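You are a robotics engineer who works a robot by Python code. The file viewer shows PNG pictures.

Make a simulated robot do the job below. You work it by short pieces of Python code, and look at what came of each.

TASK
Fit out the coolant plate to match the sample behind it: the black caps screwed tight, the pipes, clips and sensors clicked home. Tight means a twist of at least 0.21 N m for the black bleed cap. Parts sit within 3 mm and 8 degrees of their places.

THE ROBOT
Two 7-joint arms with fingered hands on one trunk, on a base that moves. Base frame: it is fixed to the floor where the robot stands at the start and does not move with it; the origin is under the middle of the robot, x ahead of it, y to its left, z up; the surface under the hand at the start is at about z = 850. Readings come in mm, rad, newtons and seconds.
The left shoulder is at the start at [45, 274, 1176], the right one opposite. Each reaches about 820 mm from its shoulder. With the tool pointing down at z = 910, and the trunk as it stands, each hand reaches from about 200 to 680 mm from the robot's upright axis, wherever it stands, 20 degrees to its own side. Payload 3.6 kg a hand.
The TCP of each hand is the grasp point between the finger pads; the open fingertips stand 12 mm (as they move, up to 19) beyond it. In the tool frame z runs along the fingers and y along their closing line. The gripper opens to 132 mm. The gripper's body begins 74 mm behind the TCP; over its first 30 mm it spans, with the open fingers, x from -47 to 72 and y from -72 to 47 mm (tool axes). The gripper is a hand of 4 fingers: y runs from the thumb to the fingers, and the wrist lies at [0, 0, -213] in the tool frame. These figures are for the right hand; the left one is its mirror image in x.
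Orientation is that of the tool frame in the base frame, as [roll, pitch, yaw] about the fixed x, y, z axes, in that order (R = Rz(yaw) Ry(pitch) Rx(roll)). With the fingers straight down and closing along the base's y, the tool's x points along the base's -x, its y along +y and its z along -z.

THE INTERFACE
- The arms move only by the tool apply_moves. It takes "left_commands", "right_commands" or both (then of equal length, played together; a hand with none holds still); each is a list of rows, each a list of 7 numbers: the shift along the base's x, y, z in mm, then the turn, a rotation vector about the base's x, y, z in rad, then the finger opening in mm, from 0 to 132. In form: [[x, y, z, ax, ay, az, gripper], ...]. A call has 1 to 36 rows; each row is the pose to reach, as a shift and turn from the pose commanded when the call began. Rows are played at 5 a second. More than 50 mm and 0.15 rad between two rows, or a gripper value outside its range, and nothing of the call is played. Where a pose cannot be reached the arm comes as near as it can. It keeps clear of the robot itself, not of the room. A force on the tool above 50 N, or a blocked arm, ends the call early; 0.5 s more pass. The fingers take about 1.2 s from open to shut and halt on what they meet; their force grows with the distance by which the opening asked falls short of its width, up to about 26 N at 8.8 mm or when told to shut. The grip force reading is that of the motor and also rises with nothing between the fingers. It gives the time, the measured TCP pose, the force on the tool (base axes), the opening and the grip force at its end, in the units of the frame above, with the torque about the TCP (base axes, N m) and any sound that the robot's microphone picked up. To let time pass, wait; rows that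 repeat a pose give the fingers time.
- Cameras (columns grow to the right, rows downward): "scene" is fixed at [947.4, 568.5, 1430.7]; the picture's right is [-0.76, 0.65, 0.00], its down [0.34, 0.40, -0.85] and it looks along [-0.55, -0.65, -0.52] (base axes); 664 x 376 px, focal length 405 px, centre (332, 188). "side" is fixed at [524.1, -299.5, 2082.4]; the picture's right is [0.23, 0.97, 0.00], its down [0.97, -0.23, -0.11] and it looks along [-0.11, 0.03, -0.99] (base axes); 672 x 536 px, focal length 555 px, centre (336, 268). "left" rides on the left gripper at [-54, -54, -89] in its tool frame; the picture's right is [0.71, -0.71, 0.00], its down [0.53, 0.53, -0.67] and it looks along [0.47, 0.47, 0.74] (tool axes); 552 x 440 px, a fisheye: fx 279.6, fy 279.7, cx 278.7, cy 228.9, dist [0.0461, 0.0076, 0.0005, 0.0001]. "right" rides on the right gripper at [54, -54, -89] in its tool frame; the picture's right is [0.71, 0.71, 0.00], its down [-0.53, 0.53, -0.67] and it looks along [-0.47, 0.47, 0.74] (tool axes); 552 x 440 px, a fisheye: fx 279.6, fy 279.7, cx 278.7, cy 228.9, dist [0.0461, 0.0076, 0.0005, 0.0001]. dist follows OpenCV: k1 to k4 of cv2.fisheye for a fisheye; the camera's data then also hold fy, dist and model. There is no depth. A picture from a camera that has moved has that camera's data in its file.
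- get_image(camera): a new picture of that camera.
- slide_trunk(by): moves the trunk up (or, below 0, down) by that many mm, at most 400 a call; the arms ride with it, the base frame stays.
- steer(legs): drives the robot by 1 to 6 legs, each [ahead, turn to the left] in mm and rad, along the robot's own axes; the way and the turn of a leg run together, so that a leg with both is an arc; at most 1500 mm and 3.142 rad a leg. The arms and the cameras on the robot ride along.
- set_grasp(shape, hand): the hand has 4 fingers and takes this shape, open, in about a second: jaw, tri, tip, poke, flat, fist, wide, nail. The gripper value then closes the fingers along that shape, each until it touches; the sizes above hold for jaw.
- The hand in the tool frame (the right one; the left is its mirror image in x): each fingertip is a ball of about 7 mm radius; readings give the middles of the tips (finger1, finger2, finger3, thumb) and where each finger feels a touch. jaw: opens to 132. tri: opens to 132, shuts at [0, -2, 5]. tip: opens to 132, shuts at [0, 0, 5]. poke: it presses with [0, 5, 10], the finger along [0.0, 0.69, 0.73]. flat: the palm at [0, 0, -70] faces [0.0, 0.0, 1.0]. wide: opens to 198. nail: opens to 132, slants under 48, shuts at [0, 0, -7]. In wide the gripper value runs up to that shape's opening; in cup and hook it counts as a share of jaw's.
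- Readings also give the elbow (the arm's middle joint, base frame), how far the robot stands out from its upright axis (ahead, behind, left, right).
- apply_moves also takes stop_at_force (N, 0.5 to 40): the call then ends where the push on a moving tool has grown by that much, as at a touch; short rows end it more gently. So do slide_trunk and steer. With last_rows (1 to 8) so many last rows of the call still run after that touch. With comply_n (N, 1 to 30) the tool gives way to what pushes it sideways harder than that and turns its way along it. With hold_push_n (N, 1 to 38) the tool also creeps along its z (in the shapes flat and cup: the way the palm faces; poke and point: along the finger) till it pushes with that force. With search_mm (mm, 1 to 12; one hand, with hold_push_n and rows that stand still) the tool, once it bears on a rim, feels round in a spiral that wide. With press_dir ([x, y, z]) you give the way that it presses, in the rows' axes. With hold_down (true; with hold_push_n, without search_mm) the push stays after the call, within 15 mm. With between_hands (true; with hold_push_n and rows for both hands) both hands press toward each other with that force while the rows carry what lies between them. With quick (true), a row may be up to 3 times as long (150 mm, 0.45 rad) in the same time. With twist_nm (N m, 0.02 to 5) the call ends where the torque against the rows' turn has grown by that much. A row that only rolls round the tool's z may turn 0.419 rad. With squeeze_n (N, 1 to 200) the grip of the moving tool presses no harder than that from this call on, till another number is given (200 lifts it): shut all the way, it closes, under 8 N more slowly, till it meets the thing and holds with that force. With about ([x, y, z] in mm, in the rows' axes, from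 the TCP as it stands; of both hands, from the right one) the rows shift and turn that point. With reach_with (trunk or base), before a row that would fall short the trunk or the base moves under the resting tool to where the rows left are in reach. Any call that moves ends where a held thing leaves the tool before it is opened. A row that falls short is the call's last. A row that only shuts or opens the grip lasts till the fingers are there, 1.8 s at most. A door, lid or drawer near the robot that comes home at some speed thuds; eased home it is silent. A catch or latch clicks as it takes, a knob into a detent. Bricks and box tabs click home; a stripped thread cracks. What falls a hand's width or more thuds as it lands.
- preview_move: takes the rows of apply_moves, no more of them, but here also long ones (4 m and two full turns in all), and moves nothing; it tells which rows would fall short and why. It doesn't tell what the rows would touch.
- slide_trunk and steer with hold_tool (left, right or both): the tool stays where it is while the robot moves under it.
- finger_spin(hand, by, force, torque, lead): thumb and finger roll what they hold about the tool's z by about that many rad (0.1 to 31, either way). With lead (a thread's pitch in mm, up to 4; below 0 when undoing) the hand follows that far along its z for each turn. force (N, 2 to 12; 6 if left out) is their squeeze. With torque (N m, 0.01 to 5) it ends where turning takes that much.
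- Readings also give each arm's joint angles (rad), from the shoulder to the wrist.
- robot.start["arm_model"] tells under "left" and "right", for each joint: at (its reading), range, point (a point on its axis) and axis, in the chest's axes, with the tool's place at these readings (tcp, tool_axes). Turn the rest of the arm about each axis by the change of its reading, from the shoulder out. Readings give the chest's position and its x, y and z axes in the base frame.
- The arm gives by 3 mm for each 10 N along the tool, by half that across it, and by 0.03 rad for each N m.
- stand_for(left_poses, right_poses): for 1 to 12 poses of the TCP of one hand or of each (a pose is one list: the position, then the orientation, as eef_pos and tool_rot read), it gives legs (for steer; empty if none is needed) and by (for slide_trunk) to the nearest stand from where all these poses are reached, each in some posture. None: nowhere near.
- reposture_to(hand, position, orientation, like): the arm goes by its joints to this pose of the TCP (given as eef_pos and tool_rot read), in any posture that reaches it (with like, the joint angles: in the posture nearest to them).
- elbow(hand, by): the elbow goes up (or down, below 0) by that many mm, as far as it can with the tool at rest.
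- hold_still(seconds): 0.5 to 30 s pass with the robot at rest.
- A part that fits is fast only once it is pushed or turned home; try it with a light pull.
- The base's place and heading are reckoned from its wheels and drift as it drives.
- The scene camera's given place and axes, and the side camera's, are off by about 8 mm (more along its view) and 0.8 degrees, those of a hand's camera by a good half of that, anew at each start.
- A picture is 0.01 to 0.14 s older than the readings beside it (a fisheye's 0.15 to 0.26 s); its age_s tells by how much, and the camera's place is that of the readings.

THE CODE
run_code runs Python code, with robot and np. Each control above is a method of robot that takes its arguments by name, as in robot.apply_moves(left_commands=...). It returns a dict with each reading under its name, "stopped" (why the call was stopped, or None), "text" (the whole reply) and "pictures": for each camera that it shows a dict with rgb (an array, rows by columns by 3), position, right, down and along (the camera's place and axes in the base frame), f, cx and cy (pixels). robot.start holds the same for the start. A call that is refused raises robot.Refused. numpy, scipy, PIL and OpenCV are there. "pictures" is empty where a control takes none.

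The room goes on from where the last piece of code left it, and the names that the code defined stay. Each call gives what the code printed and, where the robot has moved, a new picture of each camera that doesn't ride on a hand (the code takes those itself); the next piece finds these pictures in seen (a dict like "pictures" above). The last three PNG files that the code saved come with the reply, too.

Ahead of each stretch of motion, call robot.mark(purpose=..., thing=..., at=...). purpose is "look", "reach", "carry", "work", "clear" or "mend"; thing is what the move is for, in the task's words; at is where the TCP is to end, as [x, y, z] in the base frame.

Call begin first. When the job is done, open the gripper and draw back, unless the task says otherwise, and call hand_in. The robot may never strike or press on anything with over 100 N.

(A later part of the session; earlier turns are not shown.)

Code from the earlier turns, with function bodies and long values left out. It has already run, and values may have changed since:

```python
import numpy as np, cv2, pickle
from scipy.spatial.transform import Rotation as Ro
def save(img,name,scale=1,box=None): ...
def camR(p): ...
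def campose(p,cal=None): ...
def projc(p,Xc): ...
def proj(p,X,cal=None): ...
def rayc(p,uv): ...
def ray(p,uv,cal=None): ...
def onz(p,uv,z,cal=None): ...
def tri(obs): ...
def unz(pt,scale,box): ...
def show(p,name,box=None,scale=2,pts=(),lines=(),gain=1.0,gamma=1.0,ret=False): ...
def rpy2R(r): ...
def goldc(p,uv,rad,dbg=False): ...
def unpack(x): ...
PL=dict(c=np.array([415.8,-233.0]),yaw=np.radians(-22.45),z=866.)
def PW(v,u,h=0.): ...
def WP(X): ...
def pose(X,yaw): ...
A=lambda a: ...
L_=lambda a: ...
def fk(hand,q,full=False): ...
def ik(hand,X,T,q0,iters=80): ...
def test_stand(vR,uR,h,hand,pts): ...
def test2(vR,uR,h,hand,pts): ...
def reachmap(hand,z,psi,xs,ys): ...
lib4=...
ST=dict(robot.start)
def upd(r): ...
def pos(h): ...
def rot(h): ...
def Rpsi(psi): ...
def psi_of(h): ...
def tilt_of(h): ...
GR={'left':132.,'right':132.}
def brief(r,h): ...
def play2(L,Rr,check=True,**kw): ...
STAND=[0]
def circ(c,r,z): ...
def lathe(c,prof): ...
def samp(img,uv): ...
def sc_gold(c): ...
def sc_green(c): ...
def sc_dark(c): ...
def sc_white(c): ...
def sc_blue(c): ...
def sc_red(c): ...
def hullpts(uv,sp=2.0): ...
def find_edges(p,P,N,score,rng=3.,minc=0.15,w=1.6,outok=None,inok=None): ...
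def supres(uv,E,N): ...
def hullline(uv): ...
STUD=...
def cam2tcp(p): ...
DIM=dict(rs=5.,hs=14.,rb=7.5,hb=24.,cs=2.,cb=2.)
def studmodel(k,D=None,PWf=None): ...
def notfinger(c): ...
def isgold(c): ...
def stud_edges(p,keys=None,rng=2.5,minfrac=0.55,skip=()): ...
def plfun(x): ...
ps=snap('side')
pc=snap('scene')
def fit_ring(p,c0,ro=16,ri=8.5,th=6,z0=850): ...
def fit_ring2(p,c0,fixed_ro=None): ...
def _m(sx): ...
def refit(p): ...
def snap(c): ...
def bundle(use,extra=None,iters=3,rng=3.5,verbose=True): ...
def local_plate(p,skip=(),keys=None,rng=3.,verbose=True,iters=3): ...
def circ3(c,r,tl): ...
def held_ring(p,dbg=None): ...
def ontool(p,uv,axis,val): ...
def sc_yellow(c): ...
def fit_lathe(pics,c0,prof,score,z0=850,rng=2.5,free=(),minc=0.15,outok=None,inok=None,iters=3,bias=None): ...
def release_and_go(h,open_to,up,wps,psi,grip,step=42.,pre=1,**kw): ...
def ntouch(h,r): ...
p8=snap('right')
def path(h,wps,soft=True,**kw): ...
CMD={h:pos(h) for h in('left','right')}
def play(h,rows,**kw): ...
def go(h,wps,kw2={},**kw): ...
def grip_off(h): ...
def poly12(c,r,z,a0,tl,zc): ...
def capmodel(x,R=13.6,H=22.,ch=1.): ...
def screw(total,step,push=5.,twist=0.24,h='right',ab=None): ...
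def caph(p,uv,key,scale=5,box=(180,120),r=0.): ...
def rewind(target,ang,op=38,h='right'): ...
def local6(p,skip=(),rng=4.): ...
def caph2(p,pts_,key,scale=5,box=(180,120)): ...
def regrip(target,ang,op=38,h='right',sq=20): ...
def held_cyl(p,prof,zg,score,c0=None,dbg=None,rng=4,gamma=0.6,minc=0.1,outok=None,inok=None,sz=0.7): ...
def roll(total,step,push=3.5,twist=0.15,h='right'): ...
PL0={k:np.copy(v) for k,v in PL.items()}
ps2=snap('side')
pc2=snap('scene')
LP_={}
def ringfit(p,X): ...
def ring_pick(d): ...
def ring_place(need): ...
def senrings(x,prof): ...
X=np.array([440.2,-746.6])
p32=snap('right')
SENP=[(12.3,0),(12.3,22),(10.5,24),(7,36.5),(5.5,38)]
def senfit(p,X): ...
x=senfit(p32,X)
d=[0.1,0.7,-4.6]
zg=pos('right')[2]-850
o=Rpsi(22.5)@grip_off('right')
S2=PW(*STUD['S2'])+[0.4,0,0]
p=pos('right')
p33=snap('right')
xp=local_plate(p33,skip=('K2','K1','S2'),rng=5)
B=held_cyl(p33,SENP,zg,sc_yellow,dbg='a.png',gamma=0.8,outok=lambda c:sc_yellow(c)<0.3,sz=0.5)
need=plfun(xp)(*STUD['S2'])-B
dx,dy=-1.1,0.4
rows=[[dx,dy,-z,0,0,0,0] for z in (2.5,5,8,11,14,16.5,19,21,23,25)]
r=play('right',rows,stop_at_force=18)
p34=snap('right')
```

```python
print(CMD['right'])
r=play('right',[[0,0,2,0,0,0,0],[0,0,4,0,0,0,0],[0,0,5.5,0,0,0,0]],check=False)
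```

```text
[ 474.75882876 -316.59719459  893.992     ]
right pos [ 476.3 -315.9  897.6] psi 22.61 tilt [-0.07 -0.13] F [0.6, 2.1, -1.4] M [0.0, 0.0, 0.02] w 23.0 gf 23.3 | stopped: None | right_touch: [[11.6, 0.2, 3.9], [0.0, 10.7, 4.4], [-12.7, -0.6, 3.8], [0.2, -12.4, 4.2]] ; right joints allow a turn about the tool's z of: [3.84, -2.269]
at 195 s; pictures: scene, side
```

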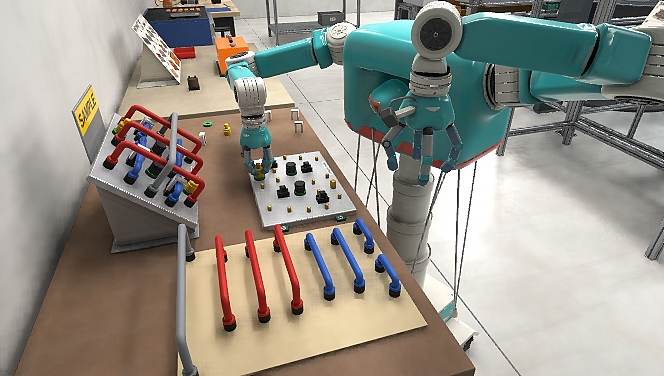

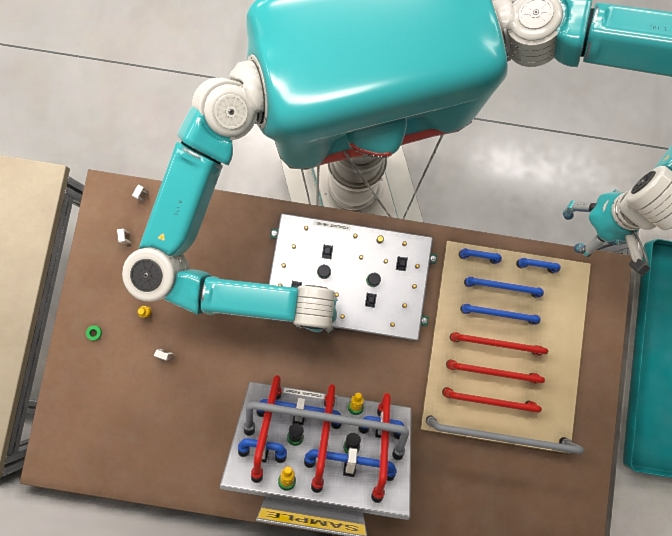

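```python
r=play('right',[[0,0,1.3,0,0,0,0],[0,0,2.5,0,0,0,0],[0,0,2.5,0,0,0,0]],check=False); print(r.get('right_mean force'))
```

```text
right pos [ 476.2 -315.9  898.1] psi 22.49 tilt [-0.2  -0.12] F [0.9, 1.7, -9.9] M [0.04, -0.03, 0.01] w 22.8 gf 23.8 | stopped: None | right_touch: [[11.2, 0.2, 4.1], [0.0, 11.6, 3.7], [-13.1, -0.2, 4.5], [-0.3, -13.2, 4.0]] ; right joints allow a turn about the tool's z of: [3.84, -2.269]
None
at 196 s; pictures: scene, side
```

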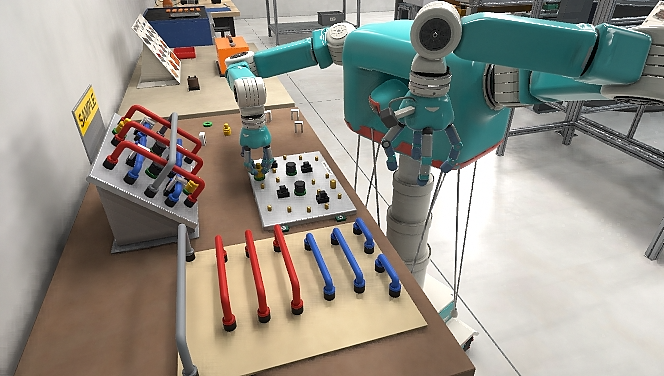

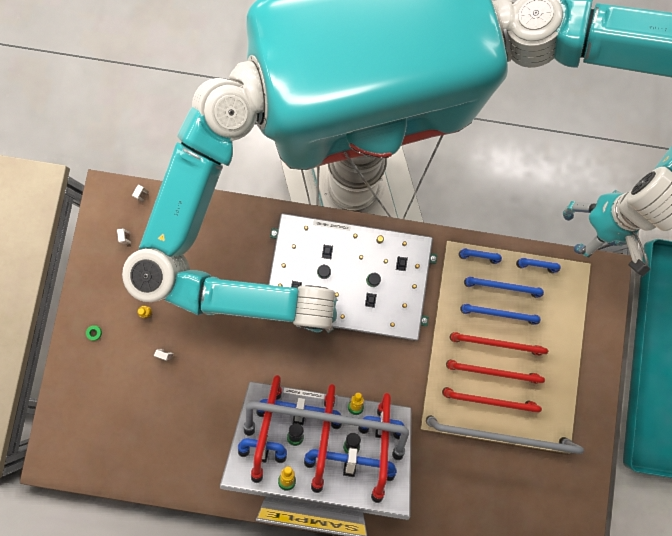

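```python
robot.mark(purpose='clear',thing='far sensor',at=list(pos('right')+[0,0,45]))
r=play('right',[[0,0,0,0,0,0,42]])
x=ringfit(p32,PW(*LP_['ring3'])); X=x[:2]
robot.mark(purpose='reach',thing='green ring for the near sensor',at=[*X,862.5])
p=pos('right')
r=go('right',[[p[0],p[1],950],[*X,945],[*X,868]],psi=10,grip=46,turn=(0.15,0.8),gspan=(0.3,0.6))
p35=snap('right'); x=ringfit(p35,X)
d=x[:2]-pos('right')[:2]
show(p35,'a.png',scale=2)
assert np.linalg.norm(d)<4
ring_pick([d[0],d[1],862.3-0.5*(pos('right')[2]+CMD['right'][2])])
S1=PW(*STUD['S1'])+[0.7,0,0]
robot.mark(purpose='carry',thing='green ring for the near sensor',at=[S1[0],S1[1],878.])
p=pos('right')
r=go('right',[[p[0],p[1],942],[S1[0],S1[1],942],[S1[0],S1[1],908]],psi=22.5)
p36=snap('right')
xp=local_plate(p36,skip=('K2','K1','S2','S1'),rng=5); xr=held_ring(p36)
need=plfun(xp)(*STUD['S1'])-xr[:3]; print('need',need.round(2))
show(p36,'b.png',scale=2,lines=[hullline(proj(p36,studmodel(k,DIM,plfun(xp)))) for k in STUD])
```

```text
right pos [ 475.9 -315.9  897.4] psi 22.55 tilt [-0.07  0.01] F [-0.5, -0.3, 0.0] M [0.0, 0.0, 0.01] w 41.8 gf 0.1 | stopped: None | right joints allow a turn about the tool's z of: [3.84, -2.269]
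ring [ 407.24 -804.22] [ -68.66 -488.32]
right pos [ 407.8 -805.   870.4] psi 9.89 tilt [ 0.08 -0.14] F [-0.4, 0.5, 0.1] M [-0.03, 0.01, -0.02] w 46.4 gf 0.0 | stopped: None | right joints allow a turn about the tool's z of: [5.061, -0.873]
ring [ 409.2  -803.71] [1.4  1.29]
right pos [ 408.8 -804.2  862.3] psi 9.72 tilt [ 0.19 -0.12] F [-0.6, 0.9, 0.2] M [0.0, -0.01, -0.01] w 27.2 gf 9.6 | stopped: None | right_touch: [[15.0, 0.1, 5.6], [-0.5, 13.8, 4.5], [-14.2, 0.1, 5.0], [0.2, -15.3, 4.8]] ; right joints allow a turn about the tool's z of: [5.061, -0.873]
right pos [ 351.2 -147.8  908.6] psi 22.49 tilt [-0.1  -0.07] F [-0.1, -1.0, 0.5] M [0.0, 0.0, -0.02] w 27.3 gf 9.1 | stopped: None | right_touch: [[14.8, 0.0, 4.5], [0.4, 14.1, 4.7], [-15.1, -0.2, 5.8], [-0.3, -14.9, 4.7]] ; right joints allow a turn about the tool's z of: [3.142, -2.967]
studs ['bl1b', 'r2n', 'r3f', 'r3n'] shift [ 1.12  0.46 -0.33] yaw -0.02 rms 0.33
ring in tool [-0.42 -0.92  5.42] tilt [1.2 0.6] ri 8.42
need [  0.37   1.42 -37.44]
at 210 s; pictures: scene, side, a.png, b.png
```

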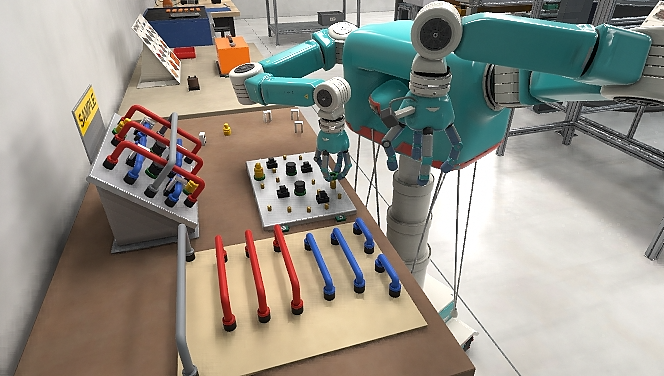

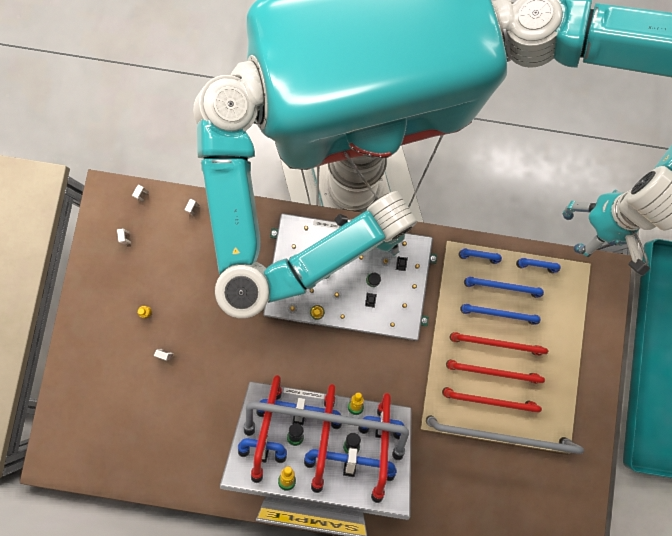

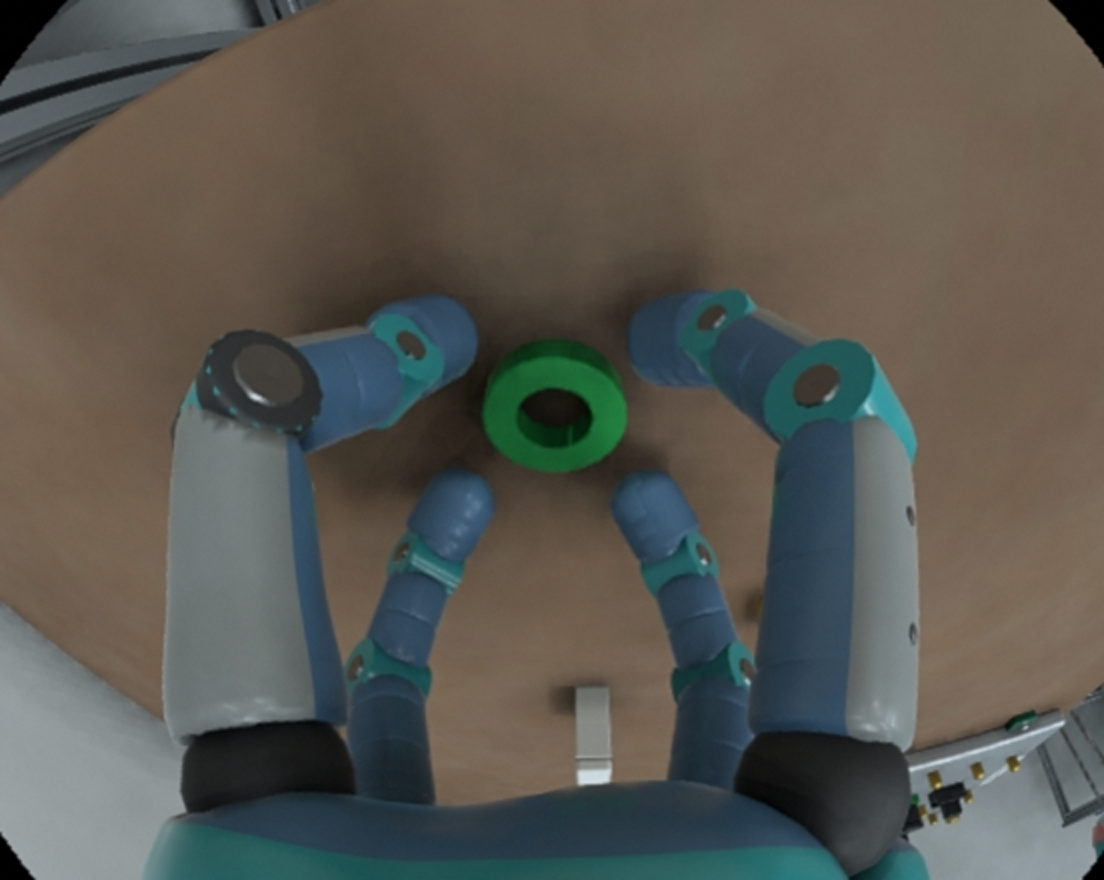

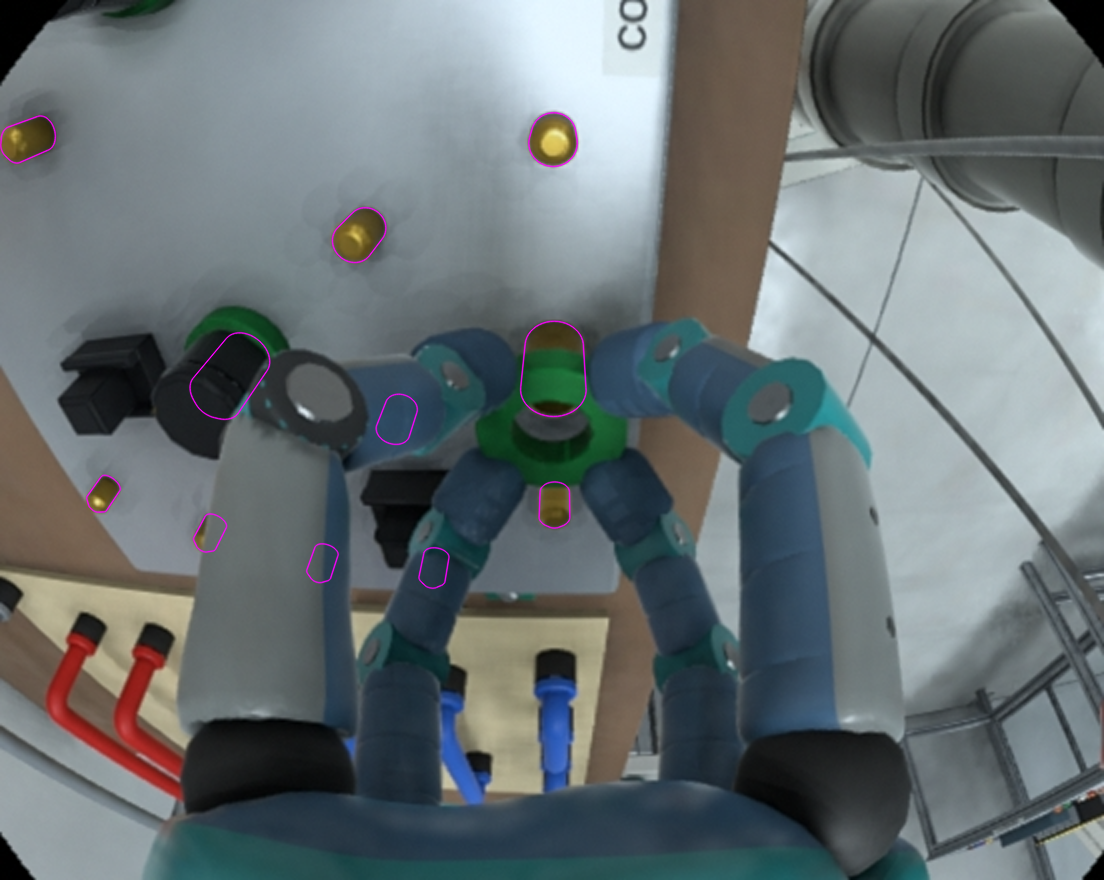

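```python
ring_place(need)
p37=snap('right'); show(p37,'a.png',box=(180,120,380,290),scale=4)
robot.mark(purpose='clear',thing='green ring for the near sensor',at=list(pos('right')+[0,0,60]))
r=play('right',[[0,0,0,0,0,0,44]])
X=PW(*LP_['sen1'])[:2]+[1.2,0]
robot.mark(purpose='reach',thing='near sensor',at=[*X,874.])
p=pos('right')
r=go('right',[[p[0],p[1],950],[*X,950],[*X,879]],psi=15,grip=43,turn=(0.15,0.8),gspan=(0.3,0.6))
p38=snap('right'); x=senfit(p38,X)
show(p38,'b.png',scale=2,lines=[hullline(proj(p38,lathe([x[0],x[1],850],SENP)))])
```

```text
right pos [ 353.4 -146.5  877.8] psi 22.49 tilt [ 0.01 -0.02] F [-0.3, -1.3, 3.9] M [-0.03, -0.05, 0.0] w 27.2 gf 8.6 | stopped: stopped in row 9 (right hand): the force on the tool changed by as much as was asked; the commanded pose now lies on the row's line, as far along as the tool got | right_touch: [[14.9, 0.3, 4.5], [0.3, 14.5, 5.6], [-15.2, -0.5, 5.1], [-0.1, -16.3, 4.5]] ; right joints allow a turn about the tool's z of: [3.142, -2.967] ; stopped in row 9 (right hand): the force on the tool changed by as much as was asked; the commanded pose now lies on the row's line, as far along as the tool got
right pos [ 351.8 -146.6  876.8] psi 22.49 tilt [-0.14  0.04] F [-1.3, 0.5, -0.6] M [0.01, -0.01, 0.0] w 41.0 gf 0.0 | stopped: None | right_touch: [[14.9, -0.1, 2.6], [0.3, 13.9, 2.3], [-14.9, -0.2, 2.2], -] ; right joints allow a turn about the tool's z of: [3.142, -2.967]
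right pos [ 388.9 -684.4  877.5] psi 15.33 tilt [-0.14 -0.13] F [-0.1, 0.3, -0.8] M [-0.02, 0.0, 0.01] w 43.3 gf 0.2 | stopped: None | right joints allow a turn about the tool's z of: [4.538, -1.222]
sensor [ 389.47 -686.69] [ 0.57 -2.29]
at 219 s; pictures: scene, side, a.png, b.png
```

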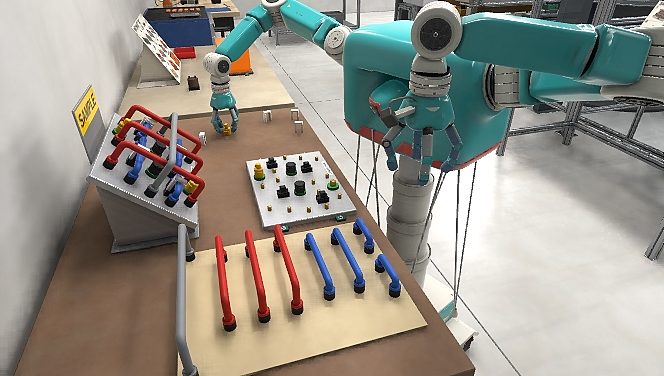

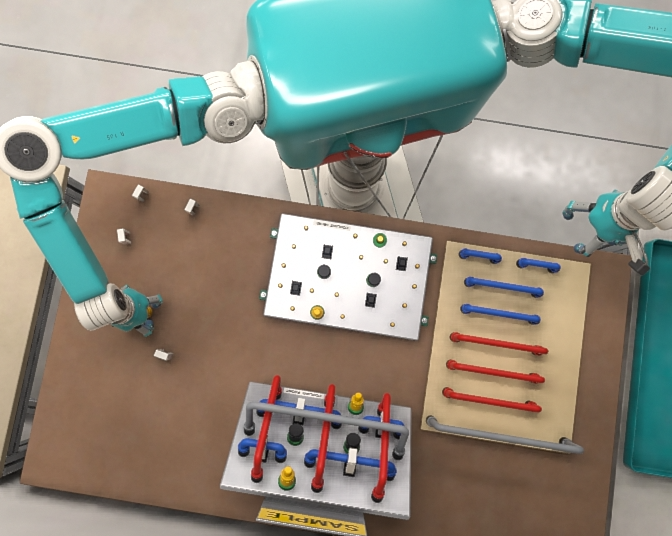

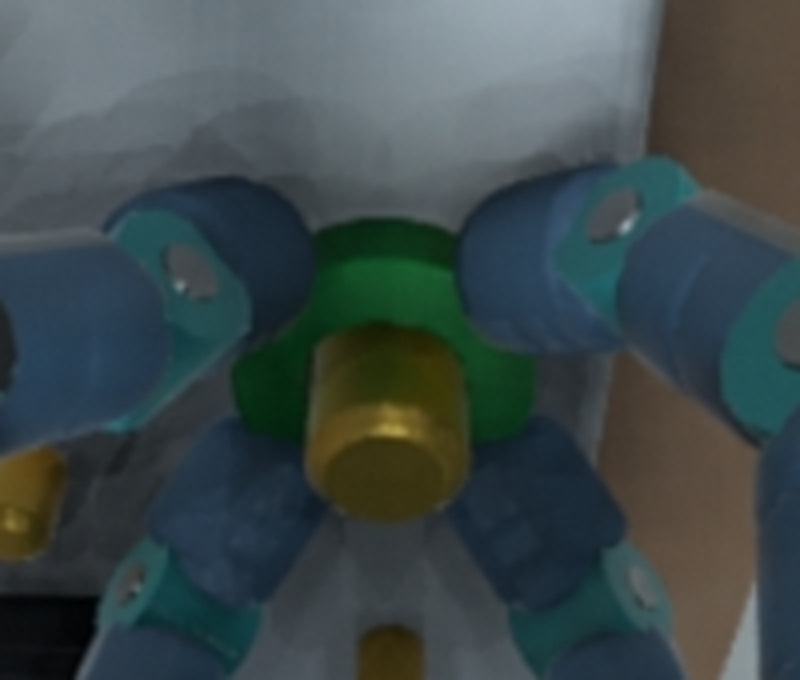

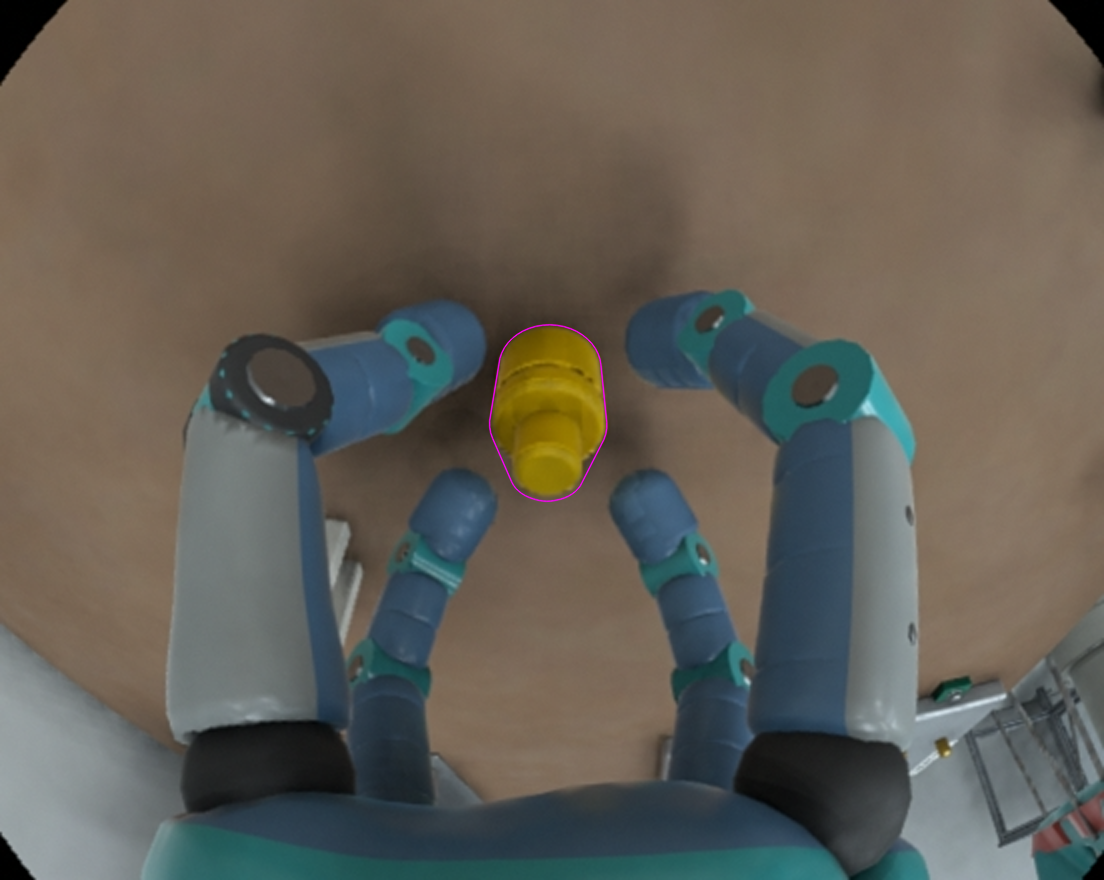

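```python
src=lib4[lib4.index('def path('):lib4.index('def brief(')].replace('def path(','def _path(').replace("u=0.45*t+0.55*(3*t*t-2*t**3) if ease else t","u=0.5*t*(1-t)**2+(3*t*t-2*t**3) if ease else t")
exec(src)
d=[1.1,-1.3,-3.6]
r=play('right',[[*d,0,0,0,43],[*d,0,0,0,0]],squeeze_n=24); print(ST['right_fingertips'])
assert 17<ST['right_width']<28
zg=pos('right')[2]-850
o=Rpsi(22.5)@grip_off('right'); S1=PW(*STUD['S1'])+[1.0,0.3,0]
robot.mark(purpose='carry',thing='near sensor',at=[S1[0],S1[1],898.])
p=pos('right')
r=go('right',[[p[0],p[1],952],[S1[0]-o[0],S1[1]-o[1],952],[S1[0]-o[0],S1[1]-o[1],888+5+zg]],psi=22.5,turn=(0.16,0.9),step=46)
p39=snap('right')
xp=local_plate(p39,skip=('K2','K1','S2','S1'),rng=5)
B=held_cyl(p39,SENP,zg,sc_yellow,dbg='a.png',gamma=0.8,outok=lambda c:sc_yellow(c)<0.3,sz=0.5)
need=plfun(xp)(*STUD['S1'])-B; print('need',need.round(2))
```

```text
right pos [ 388.  -685.4  875.8] psi 15.33 tilt [-0.14 -0.13] F [0.2, -0.3, 0.0] M [0.0, -0.01, -0.02] w 18.6 gf 23.9 | stopped: None | right_touch: [[8.7, 1.0, 5.1], [-0.8, 14.1, 5.5], [-15.5, 1.1, 4.8], [-1.6, -10.1, 4.9]] ; right joints allow a turn about the tool's z of: [4.538, -1.222]
[[13.6, 0.5, 5.5], [0.1, 18.2, 5.1], [-18.8, -0.5, 5.2], [-0.5, -14.0, 4.9]]
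right pos [ 349.3 -150.2  919.1] psi 22.26 tilt [-0.17  0.27] F [0.3, -0.5, -0.3] M [-0.03, 0.0, 0.0] w 18.8 gf 24.4 | stopped: None | right_touch: [[8.1, 1.4, 3.4], [-1.0, 15.1, 5.0], [-15.7, 0.9, 4.3], [-1.7, -8.4, 3.8]] ; right joints allow a turn about the tool's z of: [3.142, -2.967]
studs ['bl1b', 'bl2a', 'bl2b', 'r2n', 'r3f'] shift [ 0.54 -0.15 -1.55] yaw -0.0 rms 0.24
part in tool [-4.84  3.17 25.83] by tips [-4.    2.75] 91
need [ -0.81  -2.39 -28.77]
at 225 s; pictures: scene, side, a.png
```

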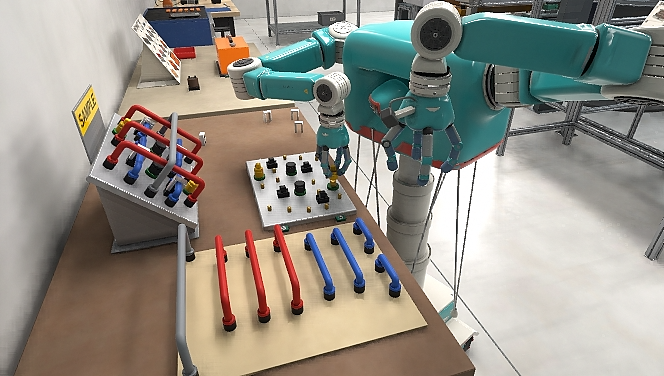

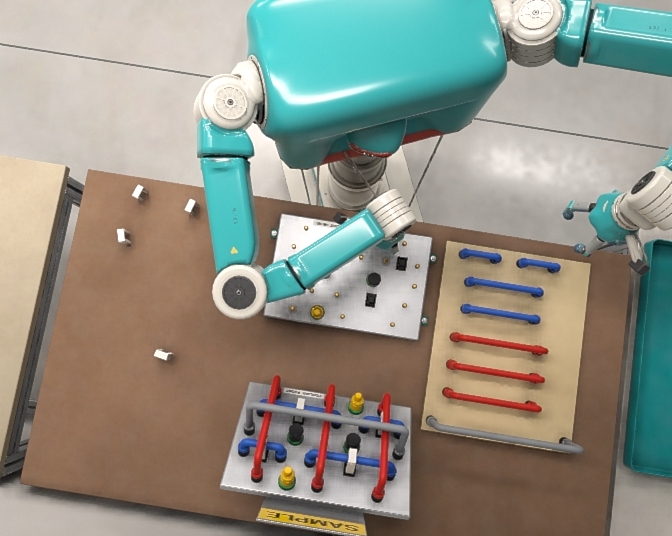

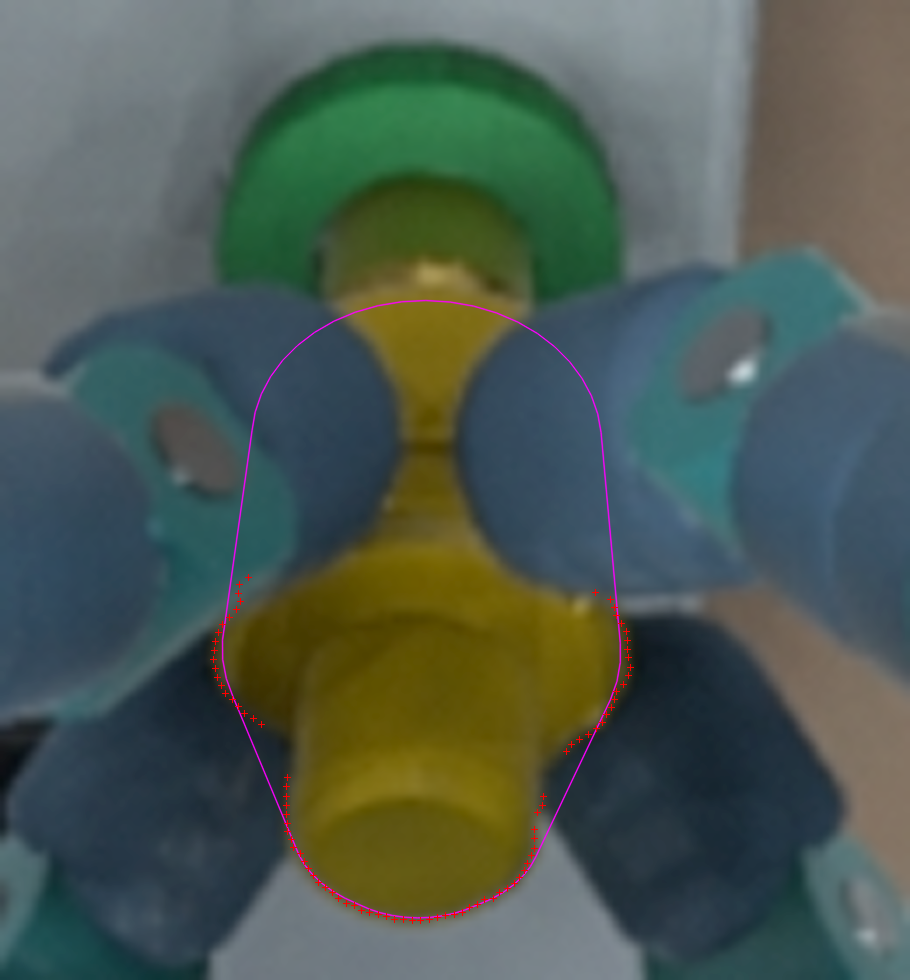

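```python
dx,dy=-0.9,-2.4
robot.mark(purpose='work',thing='near sensor',at=[S1[0],S1[1],898.])
r=play('right',[[dx,dy,-z,0,0,0,0] for z in (2,4.5,7,9.5,12)],stop_at_force=6); print(ST['right_fingertips'])
if not r['stopped']:
    dz=CMD['right'][2]-894.0
    r=play('right',[[0,0,-z,0,0,0,0] for z in np.linspace(0,dz,7)[1:]],stop_at_force=20); print(ST['right_fingertips'])
p40=snap('right'); show(p40,'a.png',box=(180,120,380,290),scale=5,gamma=0.8)
```

```text
right pos [ 349.4 -150.8  908.1] psi 22.26 tilt [-0.22  0.38] F [0.3, 2.1, 0.4] M [0.03, -0.02, 0.01] w 18.3 gf 24.0 | stopped: None | right_touch: [[7.3, 0.9, 3.4], [-0.9, 15.1, 4.9], [-14.8, 1.3, 4.2], [-0.8, -9.5, 4.5]] ; right joints allow a turn about the tool's z of: [3.142, -2.967]
[[11.7, 0.9, 4.3], [0.1, 18.2, 5.1], [-18.1, 0.5, 3.9], [0.2, -12.0, 5.2]]
right pos [ 348.6 -151.2  898.1] psi 22.32 tilt [0.07 0.44] F [1.0, 3.8, 9.0] M [0.08, 0.03, 0.03] w 18.3 gf 24.0 | stopped: None | right_touch: [[7.7, 1.0, 3.8], [-1.0, 14.7, 4.8], [-15.3, 0.8, 3.3], [-0.6, -9.2, 5.4]] ; right joints allow a turn about the tool's z of: [3.142, -2.967] ; heard: snap
[[11.7, 0.9, 4.3], [0.1, 18.2, 5.1], [-18.1, 0.5, 3.9], [0.2, -12.0, 5.2]]
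at 228 s; pictures: scene, side, a.png
```

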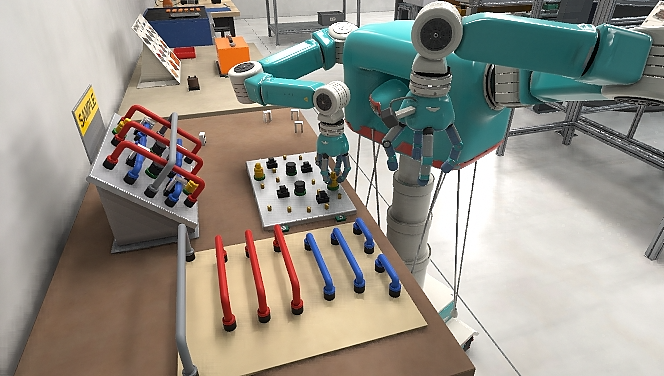

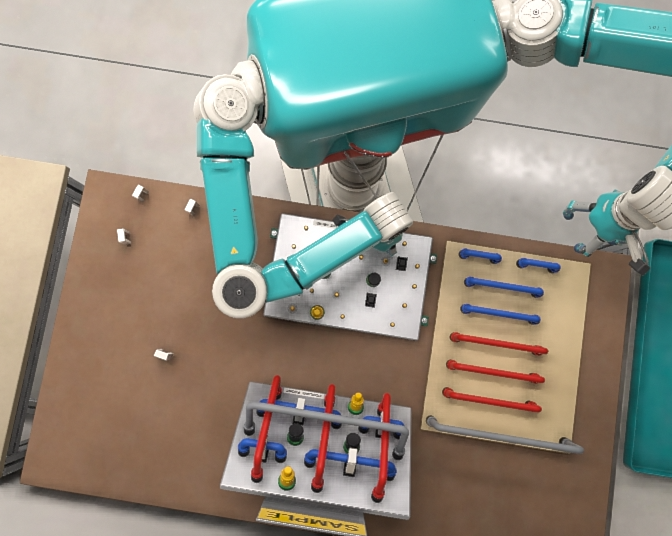

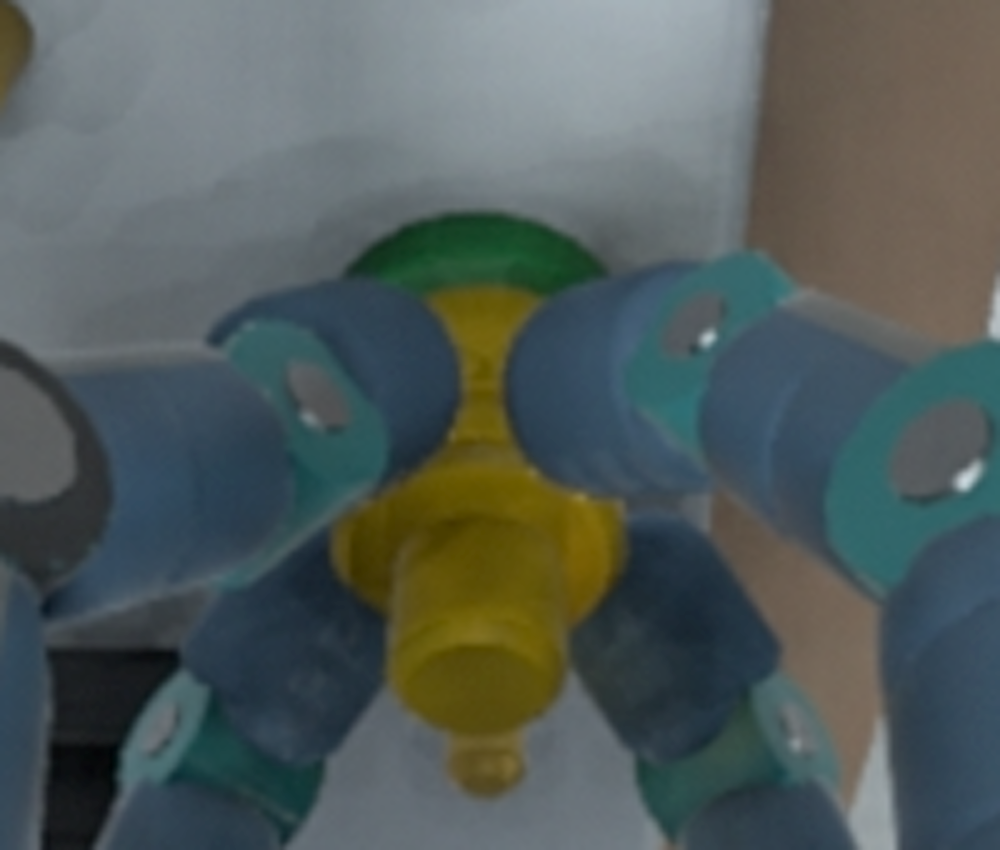

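```python
def pull(h,dz=7.):
    z0=pos(h)[2]; g=GR[h]
    r=play(h,[[0,0,dz*a,0,0,0,g] for a in (0.35,0.7,1,1)],check=False)
    F=ST[h+'_contact_force'][2]; print('pull',F,'rose',round(pos(h)[2]-z0,1)); return F,pos(h)[2]-z0
F,rise=pull('right')
assert F<-2.5 and rise<2
robot.mark(purpose='clear',thing='near sensor',at=[440,-500,1000])
r=play('right',[[0,0,0,0,0,0,44]])
p=pos('right')
r=go('right',[[p[0],p[1],965],[440,-500,1000]],psi=15,grip=46,gspan=(0.3,0.6),soft=False)
x0,y0,h0=ST['robot x, y, heading']; print(h0,PL['yaw'])
robot.mark(purpose='reach',thing='blue pipes',at=list(PW(18,279,245)))
r=upd(robot.steer(legs=[[0,float(PL['yaw']-h0)]])); print(r['text'])
STAND[0]=2
for h in CMD: CMD[h]=pos(h)
p41=snap('right'); pl3=snap('left')
show(p41,'a.png',scale=2,lines=[hullline(proj(p41,studmodel(k))) for k in STUD])
show(pl3,'b.png',scale=2,lines=[hullline(proj(pl3,studmodel(k))) for k in STUD])
```

```text
right pos [ 349.3 -150.3  899. ] psi 22.32 tilt [-0.23  0.25] F [1.2, 5.4, -5.8] M [0.03, 0.04, 0.0] w 18.6 gf 23.6 | stopped: None | right_touch: [[9.0, 1.1, 3.9], [-0.6, 14.6, 5.0], [-14.8, 1.5, 4.8], [-1.5, -9.2, 4.3]] ; right joints allow a turn about the tool's z of: [3.142, -2.967]
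pull -5.8 rose 0.9
right pos [ 349.1 -151.9  897.9] psi 22.32 tilt [-0.18  0.15] F [0.0, 0.1, 0.4] M [-0.03, 0.02, 0.02] w 44.7 gf 0.1 | stopped: None | right joints allow a turn about the tool's z of: [3.142, -2.967]
right pos [ 441.4 -502.1 1000.7] psi 15.16 tilt [0.16 0.07] F [-0.7, -0.3, 0.0] M [0.0, 0.01, 0.0] w 45.9 gf 0.1 | stopped: None | right joints allow a turn about the tool's z of: [4.014, -1.92]
0.026 -0.3902955884873141
t: 236.4
left_eef_pos: [546.7, 27.1, 1109.4]
left_tool_rot: [-3.137, -0.004, -2.754]
left_contact_force: [-0.8, 1.2, 0.3]
left_moment: [-0.01, -0.03, 0.01]
left_width: 69.9
left_finger_force: 0.1
left_shape: jaw
left_fingertips: [[-41.5, 0.0, 4.9], [0.0, 41.3, 4.8], [41.5, 0.2, 5.2], [0.3, -42.6, 4.8]]
left_joint angles: [1.717, 1.395, -1.271, 1.963, -1.168, 1.676, 0.178]
left_elbow: [461.7, 299.4, 1280.6]
right_eef_pos: [252.6, -609.1, 1001.5]
right_tool_rot: [-3.138, 0.001, 2.974]
right_contact_force: [-0.1, 0.3, 0.4]
right_moment: [-0.02, -0.02, 0.01]
right_width: 46.1
right_finger_force: 0.1
right_shape: jaw
right_fingertips: [[28.3, 0.0, 4.8], [0.2, 30.6, 5.4], [-29.9, -0.3, 5.1], [0.1, -29.2, 4.5]]
right_joint angles: [0.979, 1.609, -0.813, 2.087, 1.735, -1.578, -1.052]
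right_elbow: [-30.6, -680.0, 1210.0]
trunk travel left (down, up): [-431.0, 245.0]
robot x, y, heading: [65.3, -98.2, -0.396]
stands out: [505.0, 257.0, 589.0, 645.0]
chest position: [70.4, -98.2, 1152.6]
chest axes: [[0.9224, -0.3853, -0.0274], [0.3854, 0.9227, 0.0001], [0.0252, -0.0106, 0.9996]]
at 236 s; pictures: scene, side, a.png, b.png
```

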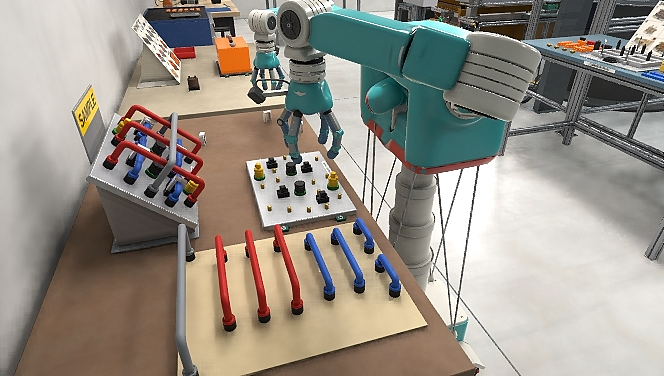

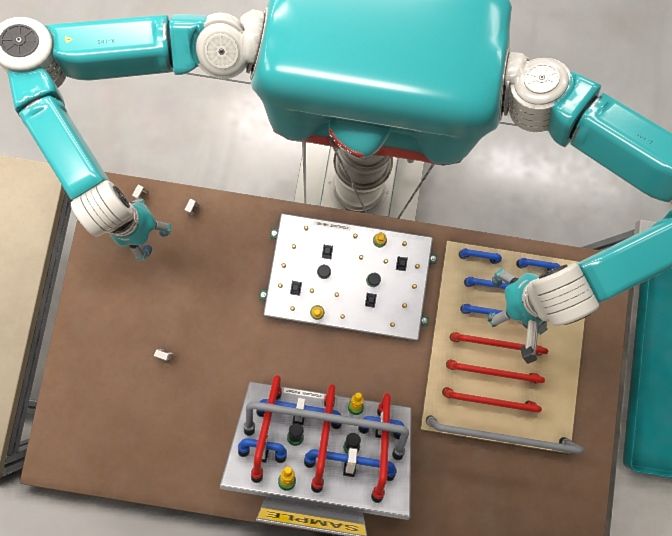

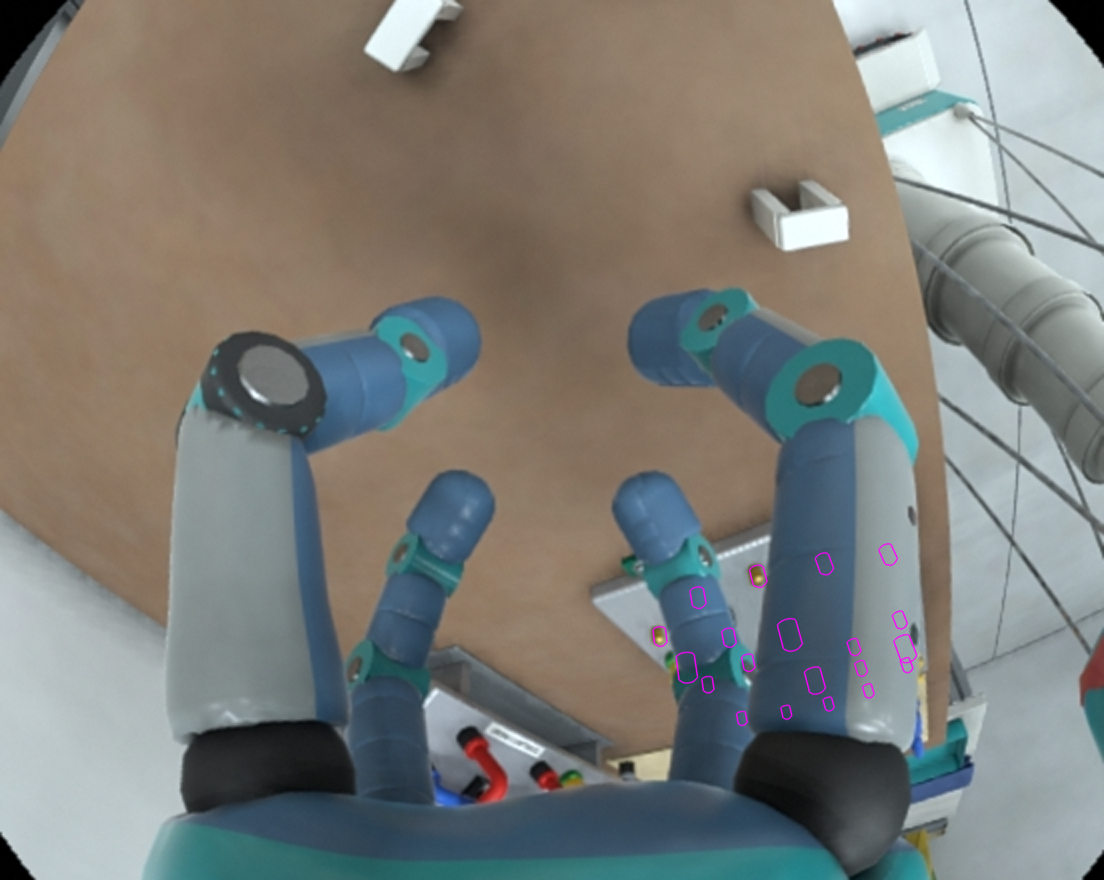

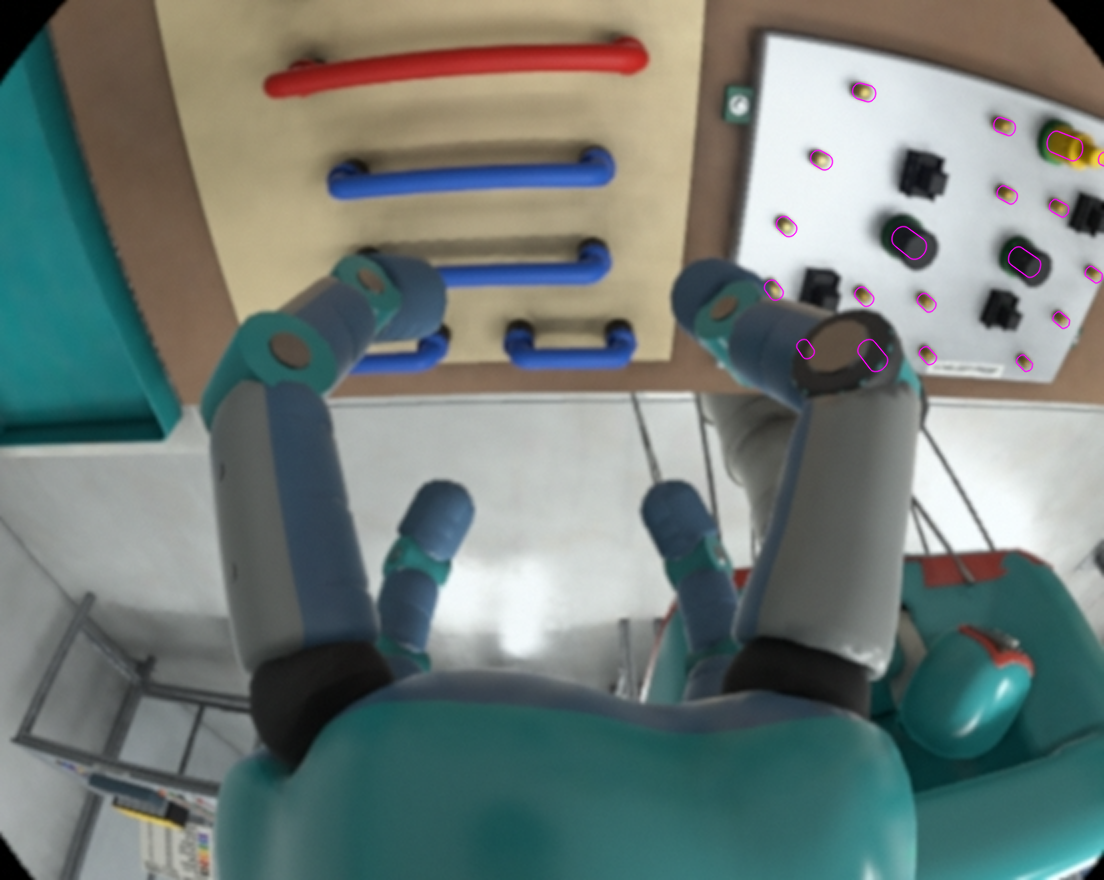

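```python
lib12=r'''
PD=dict(rt=7.,rf=10.,hf=13.,hc=22.,rb=14.)
PH={'b':34.,'r':64.,'g':100.}
def pipeR(x):  # x: X,Y,Z(of the feet's bottom, middle), yaw, pitch, roll
    return Ro.from_euler('ZYX',[x[3],x[4],x[5]]).as_matrix()
def pipe_line(L,H,D=None):
    D=D or PD; rb=D['rb']; a=np.linspace(0,np.pi/2,7)
    half=[[L/2,0,D['hc']-2]]+[[L/2-rb+rb*np.cos(t),0,H-rb+rb*np.sin(t)] for t in a]
    half=np.array(half); return np.r_[half,(half*[-1,1,1])[::-1]]
def pipe_world(x,L,H,D=None): return x[:3]+pipe_line(L,H,D)@pipeR(x).T
def pipe_foot(x,L,s,D=None,top=None):
    D=D or PD; return x[:3]+lathe([s*L/2,0,0],[(D['rf'],0),(D['rf'],top or D['hf'])])@pipeR(x).T
def tube_samples(p,W,r,sp=3.):
    d=np.diff(W,axis=0); l=np.linalg.norm(d,axis=1); s=np.r_[0,np.cumsum(l)]
    t=np.arange(sp,s[-1]-sp/2,sp); f=lambda t:np.stack([np.interp(t,s,W[:,k]) for k in range(3)],1)
    X=f(t); Tn=f(t+1)-f(t-1); c,R=campose(p); V=X-c; V/=np.linalg.norm(V,axis=1,keepdims=True)
    n=np.cross(Tn/np.linalg.norm(Tn,axis=1,keepdims=True),V); ok=np.linalg.norm(n,axis=1)>0.3
    X=X[ok]; n=n[ok]/np.linalg.norm(n[ok],axis=1,keepdims=True)
    P=np.r_[proj(p,X+r*n),proj(p,X-r*n)]; C=np.r_[proj(p,X),proj(p,X)]; N=P-C; N/=np.linalg.norm(N,axis=1,keepdims=True)
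    return P,N
def ray_dist(c,d,W):
    A=W[:-1]-c; B=np.diff(W,axis=0)
    Ap=A[None]-(d@A.T)[...,None]*d[:,None]; Bp=B[None]-(d@B.T)[...,None]*d[:,None]
    t=np.clip(-(Ap*Bp).sum(-1)/((Bp*Bp).sum(-1)+1e-9),0,1)
    D=np.linalg.norm(Ap+t[...,None]*Bp,axis=-1); j=D.argmin(1); i=np.arange(len(d))
    return D[i,j],np.linalg.norm(A[j]+t[i,j,None]*B[j],axis=1)
def sc_pblue(c): return (c[...,2]-0.5*c[...,0]-0.5*c[...,1])/(c.sum(-1)/3+25)
def sc_grey(c): return -np.abs(c[...,0]-c[...,2])/(c.sum(-1)/3+25)*2.5
PSC={'b':(sc_pblue,lambda c:sc_pblue(c)>0.55,lambda c:sc_pblue(c)<0.2 and c.mean()>45),
     'r':(sc_red,lambda c:sc_red(c)>0.7,lambda c:sc_red(c)<0.4 and c.mean()>35),
     'g':(sc_grey,lambda c:sc_grey(c)>-0.3,lambda c:c[0]>c[2]+15)}
def isblack(c): return c.max()<75 and c.max()-c.min()<22
def pipe_edges(p,x,L,col,rng=3.,H=None):
    H=H or PH[col]; W=pipe_world(x,L,H); sc,inok,outok=PSC[col]
    P,N=tube_samples(p,W,PD['rt']); E,NN=find_edges(p,P,N,sc,rng=rng,minc=0.25,inok=inok,outok=outok)
    F=[]
    for s in (1,-1):
        P,N=hullpts(proj(p,pipe_foot(x,L,s)),1.2)
        F.append(find_edges(p,P,N,sc_dark,rng=rng,minc=0.2,inok=isblack,outok=lambda c:c.mean()>62 and notfinger(c) and sc_red(c)<0.45 and sc_gold(c)<0.62))
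    return E,F
def pipe_res(p,x,L,H,ed,D=None,cal=None):
    D=D or PD; E,F=ed; r=[]
    if len(E):
        c,d=ray(p,E,cal); dist,rg=ray_dist(c,d,pipe_world(x,L,H,D)); r.append(((dist-D['rt'])/rg*p['f']-BIASP[p['cam']])/0.7/max(1,np.sqrt(len(E)/40)))
    for s,(Ef,Nf) in zip((1,-1),F):
        if len(Ef): r.append((supres(proj(p,pipe_foot(x,L,s,D),cal),Ef,Nf)-BIASP[p['cam']])/0.7/max(1,np.sqrt(len(Ef)/15)))
    return np.concatenate(r) if r else np.zeros(0)
BIASP={'scene':0.,'side':0.,'left':0.,'right':0.}
def pipe_lines(p,x,L,col,H=None):
    W=pipe_world(x,L,H or PH[col]); P,N=tube_samples(p,W,PD['rt']); n=len(P)//2
    return [P[:n],P[n:]]+[hullline(proj(p,pipe_foot(x,L,s))) for s in (1,-1)]
def retarget(p):
    """fixed camera: from the start's frame to the present wheel frame"""
    if 'pos_given' not in p: p['pos_given']=np.array(p['position']); p['R_given']=camR(p)
    Rz=Ro.from_euler('z',PL['yaw']-PL0['yaw']).as_matrix()
    p['position']=Rz@(p['pos_given']-np.r_[PL0['c'],0])+np.r_[PL['c'],0]; p['R0']=Rz@p['R_given']; return p
'''
open('lib.py','a').write(lib12); exec(lib12)
xq=local_plate(pl3,skip=('K1','K2','S1','S2')); xp=local_plate(p41,skip=('K1','K2','S1','S2'))
PIPES={'bsA':(-90,278.7,70,'b'),'bsB':(-90,411.3,70,'b'),'blA':(-30,339.2,150,'b'),'blB':(31,341,150,'b'),'rA':(96.7,341,180,'r'),'rB':(157,340.5,180,'r'),'rC':(214.3,339.6,180,'r'),'g':(279,369,290,'g')}
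PX={k:np.r_[PW(v,u)[:2],853.,PL['yaw']+np.pi/2,0,0] for k,(v,u,L,c) in PIPES.items()}
for p in (ps,pc,ps2,pc2): retarget(p)
allp=lambda p:sum([pipe_lines(p,PX[k],PIPES[k][2],PIPES[k][3]) for k in PIPES],[])
show(pc2,'a.png',box=(160,210,430,376),scale=4,lines=allp(pc2))
show(ps2,'b.png',box=(410,235,600,465),scale=4,lines=allp(ps2))
show(p8,'c.png',box=(10,280,340,420),scale=4,lines=[])
```

```text
studs ['bl1a', 'bl1b', 'bl2a', 'bl2b', 'bs1a', 'bs1b', 'bs2b', 'gb', 'r1n', 'r2f', 'r2n', 'r3f'] shift [ 0.48 -0.16 -2.61] yaw 0.14 rms 0.42
studs ['ga', 'r1f'] shift [ 1.03 -2.14 -0.26] yaw -0.16 rms 0.28
at 236 s; pictures: a.png, b.png, c.png
```

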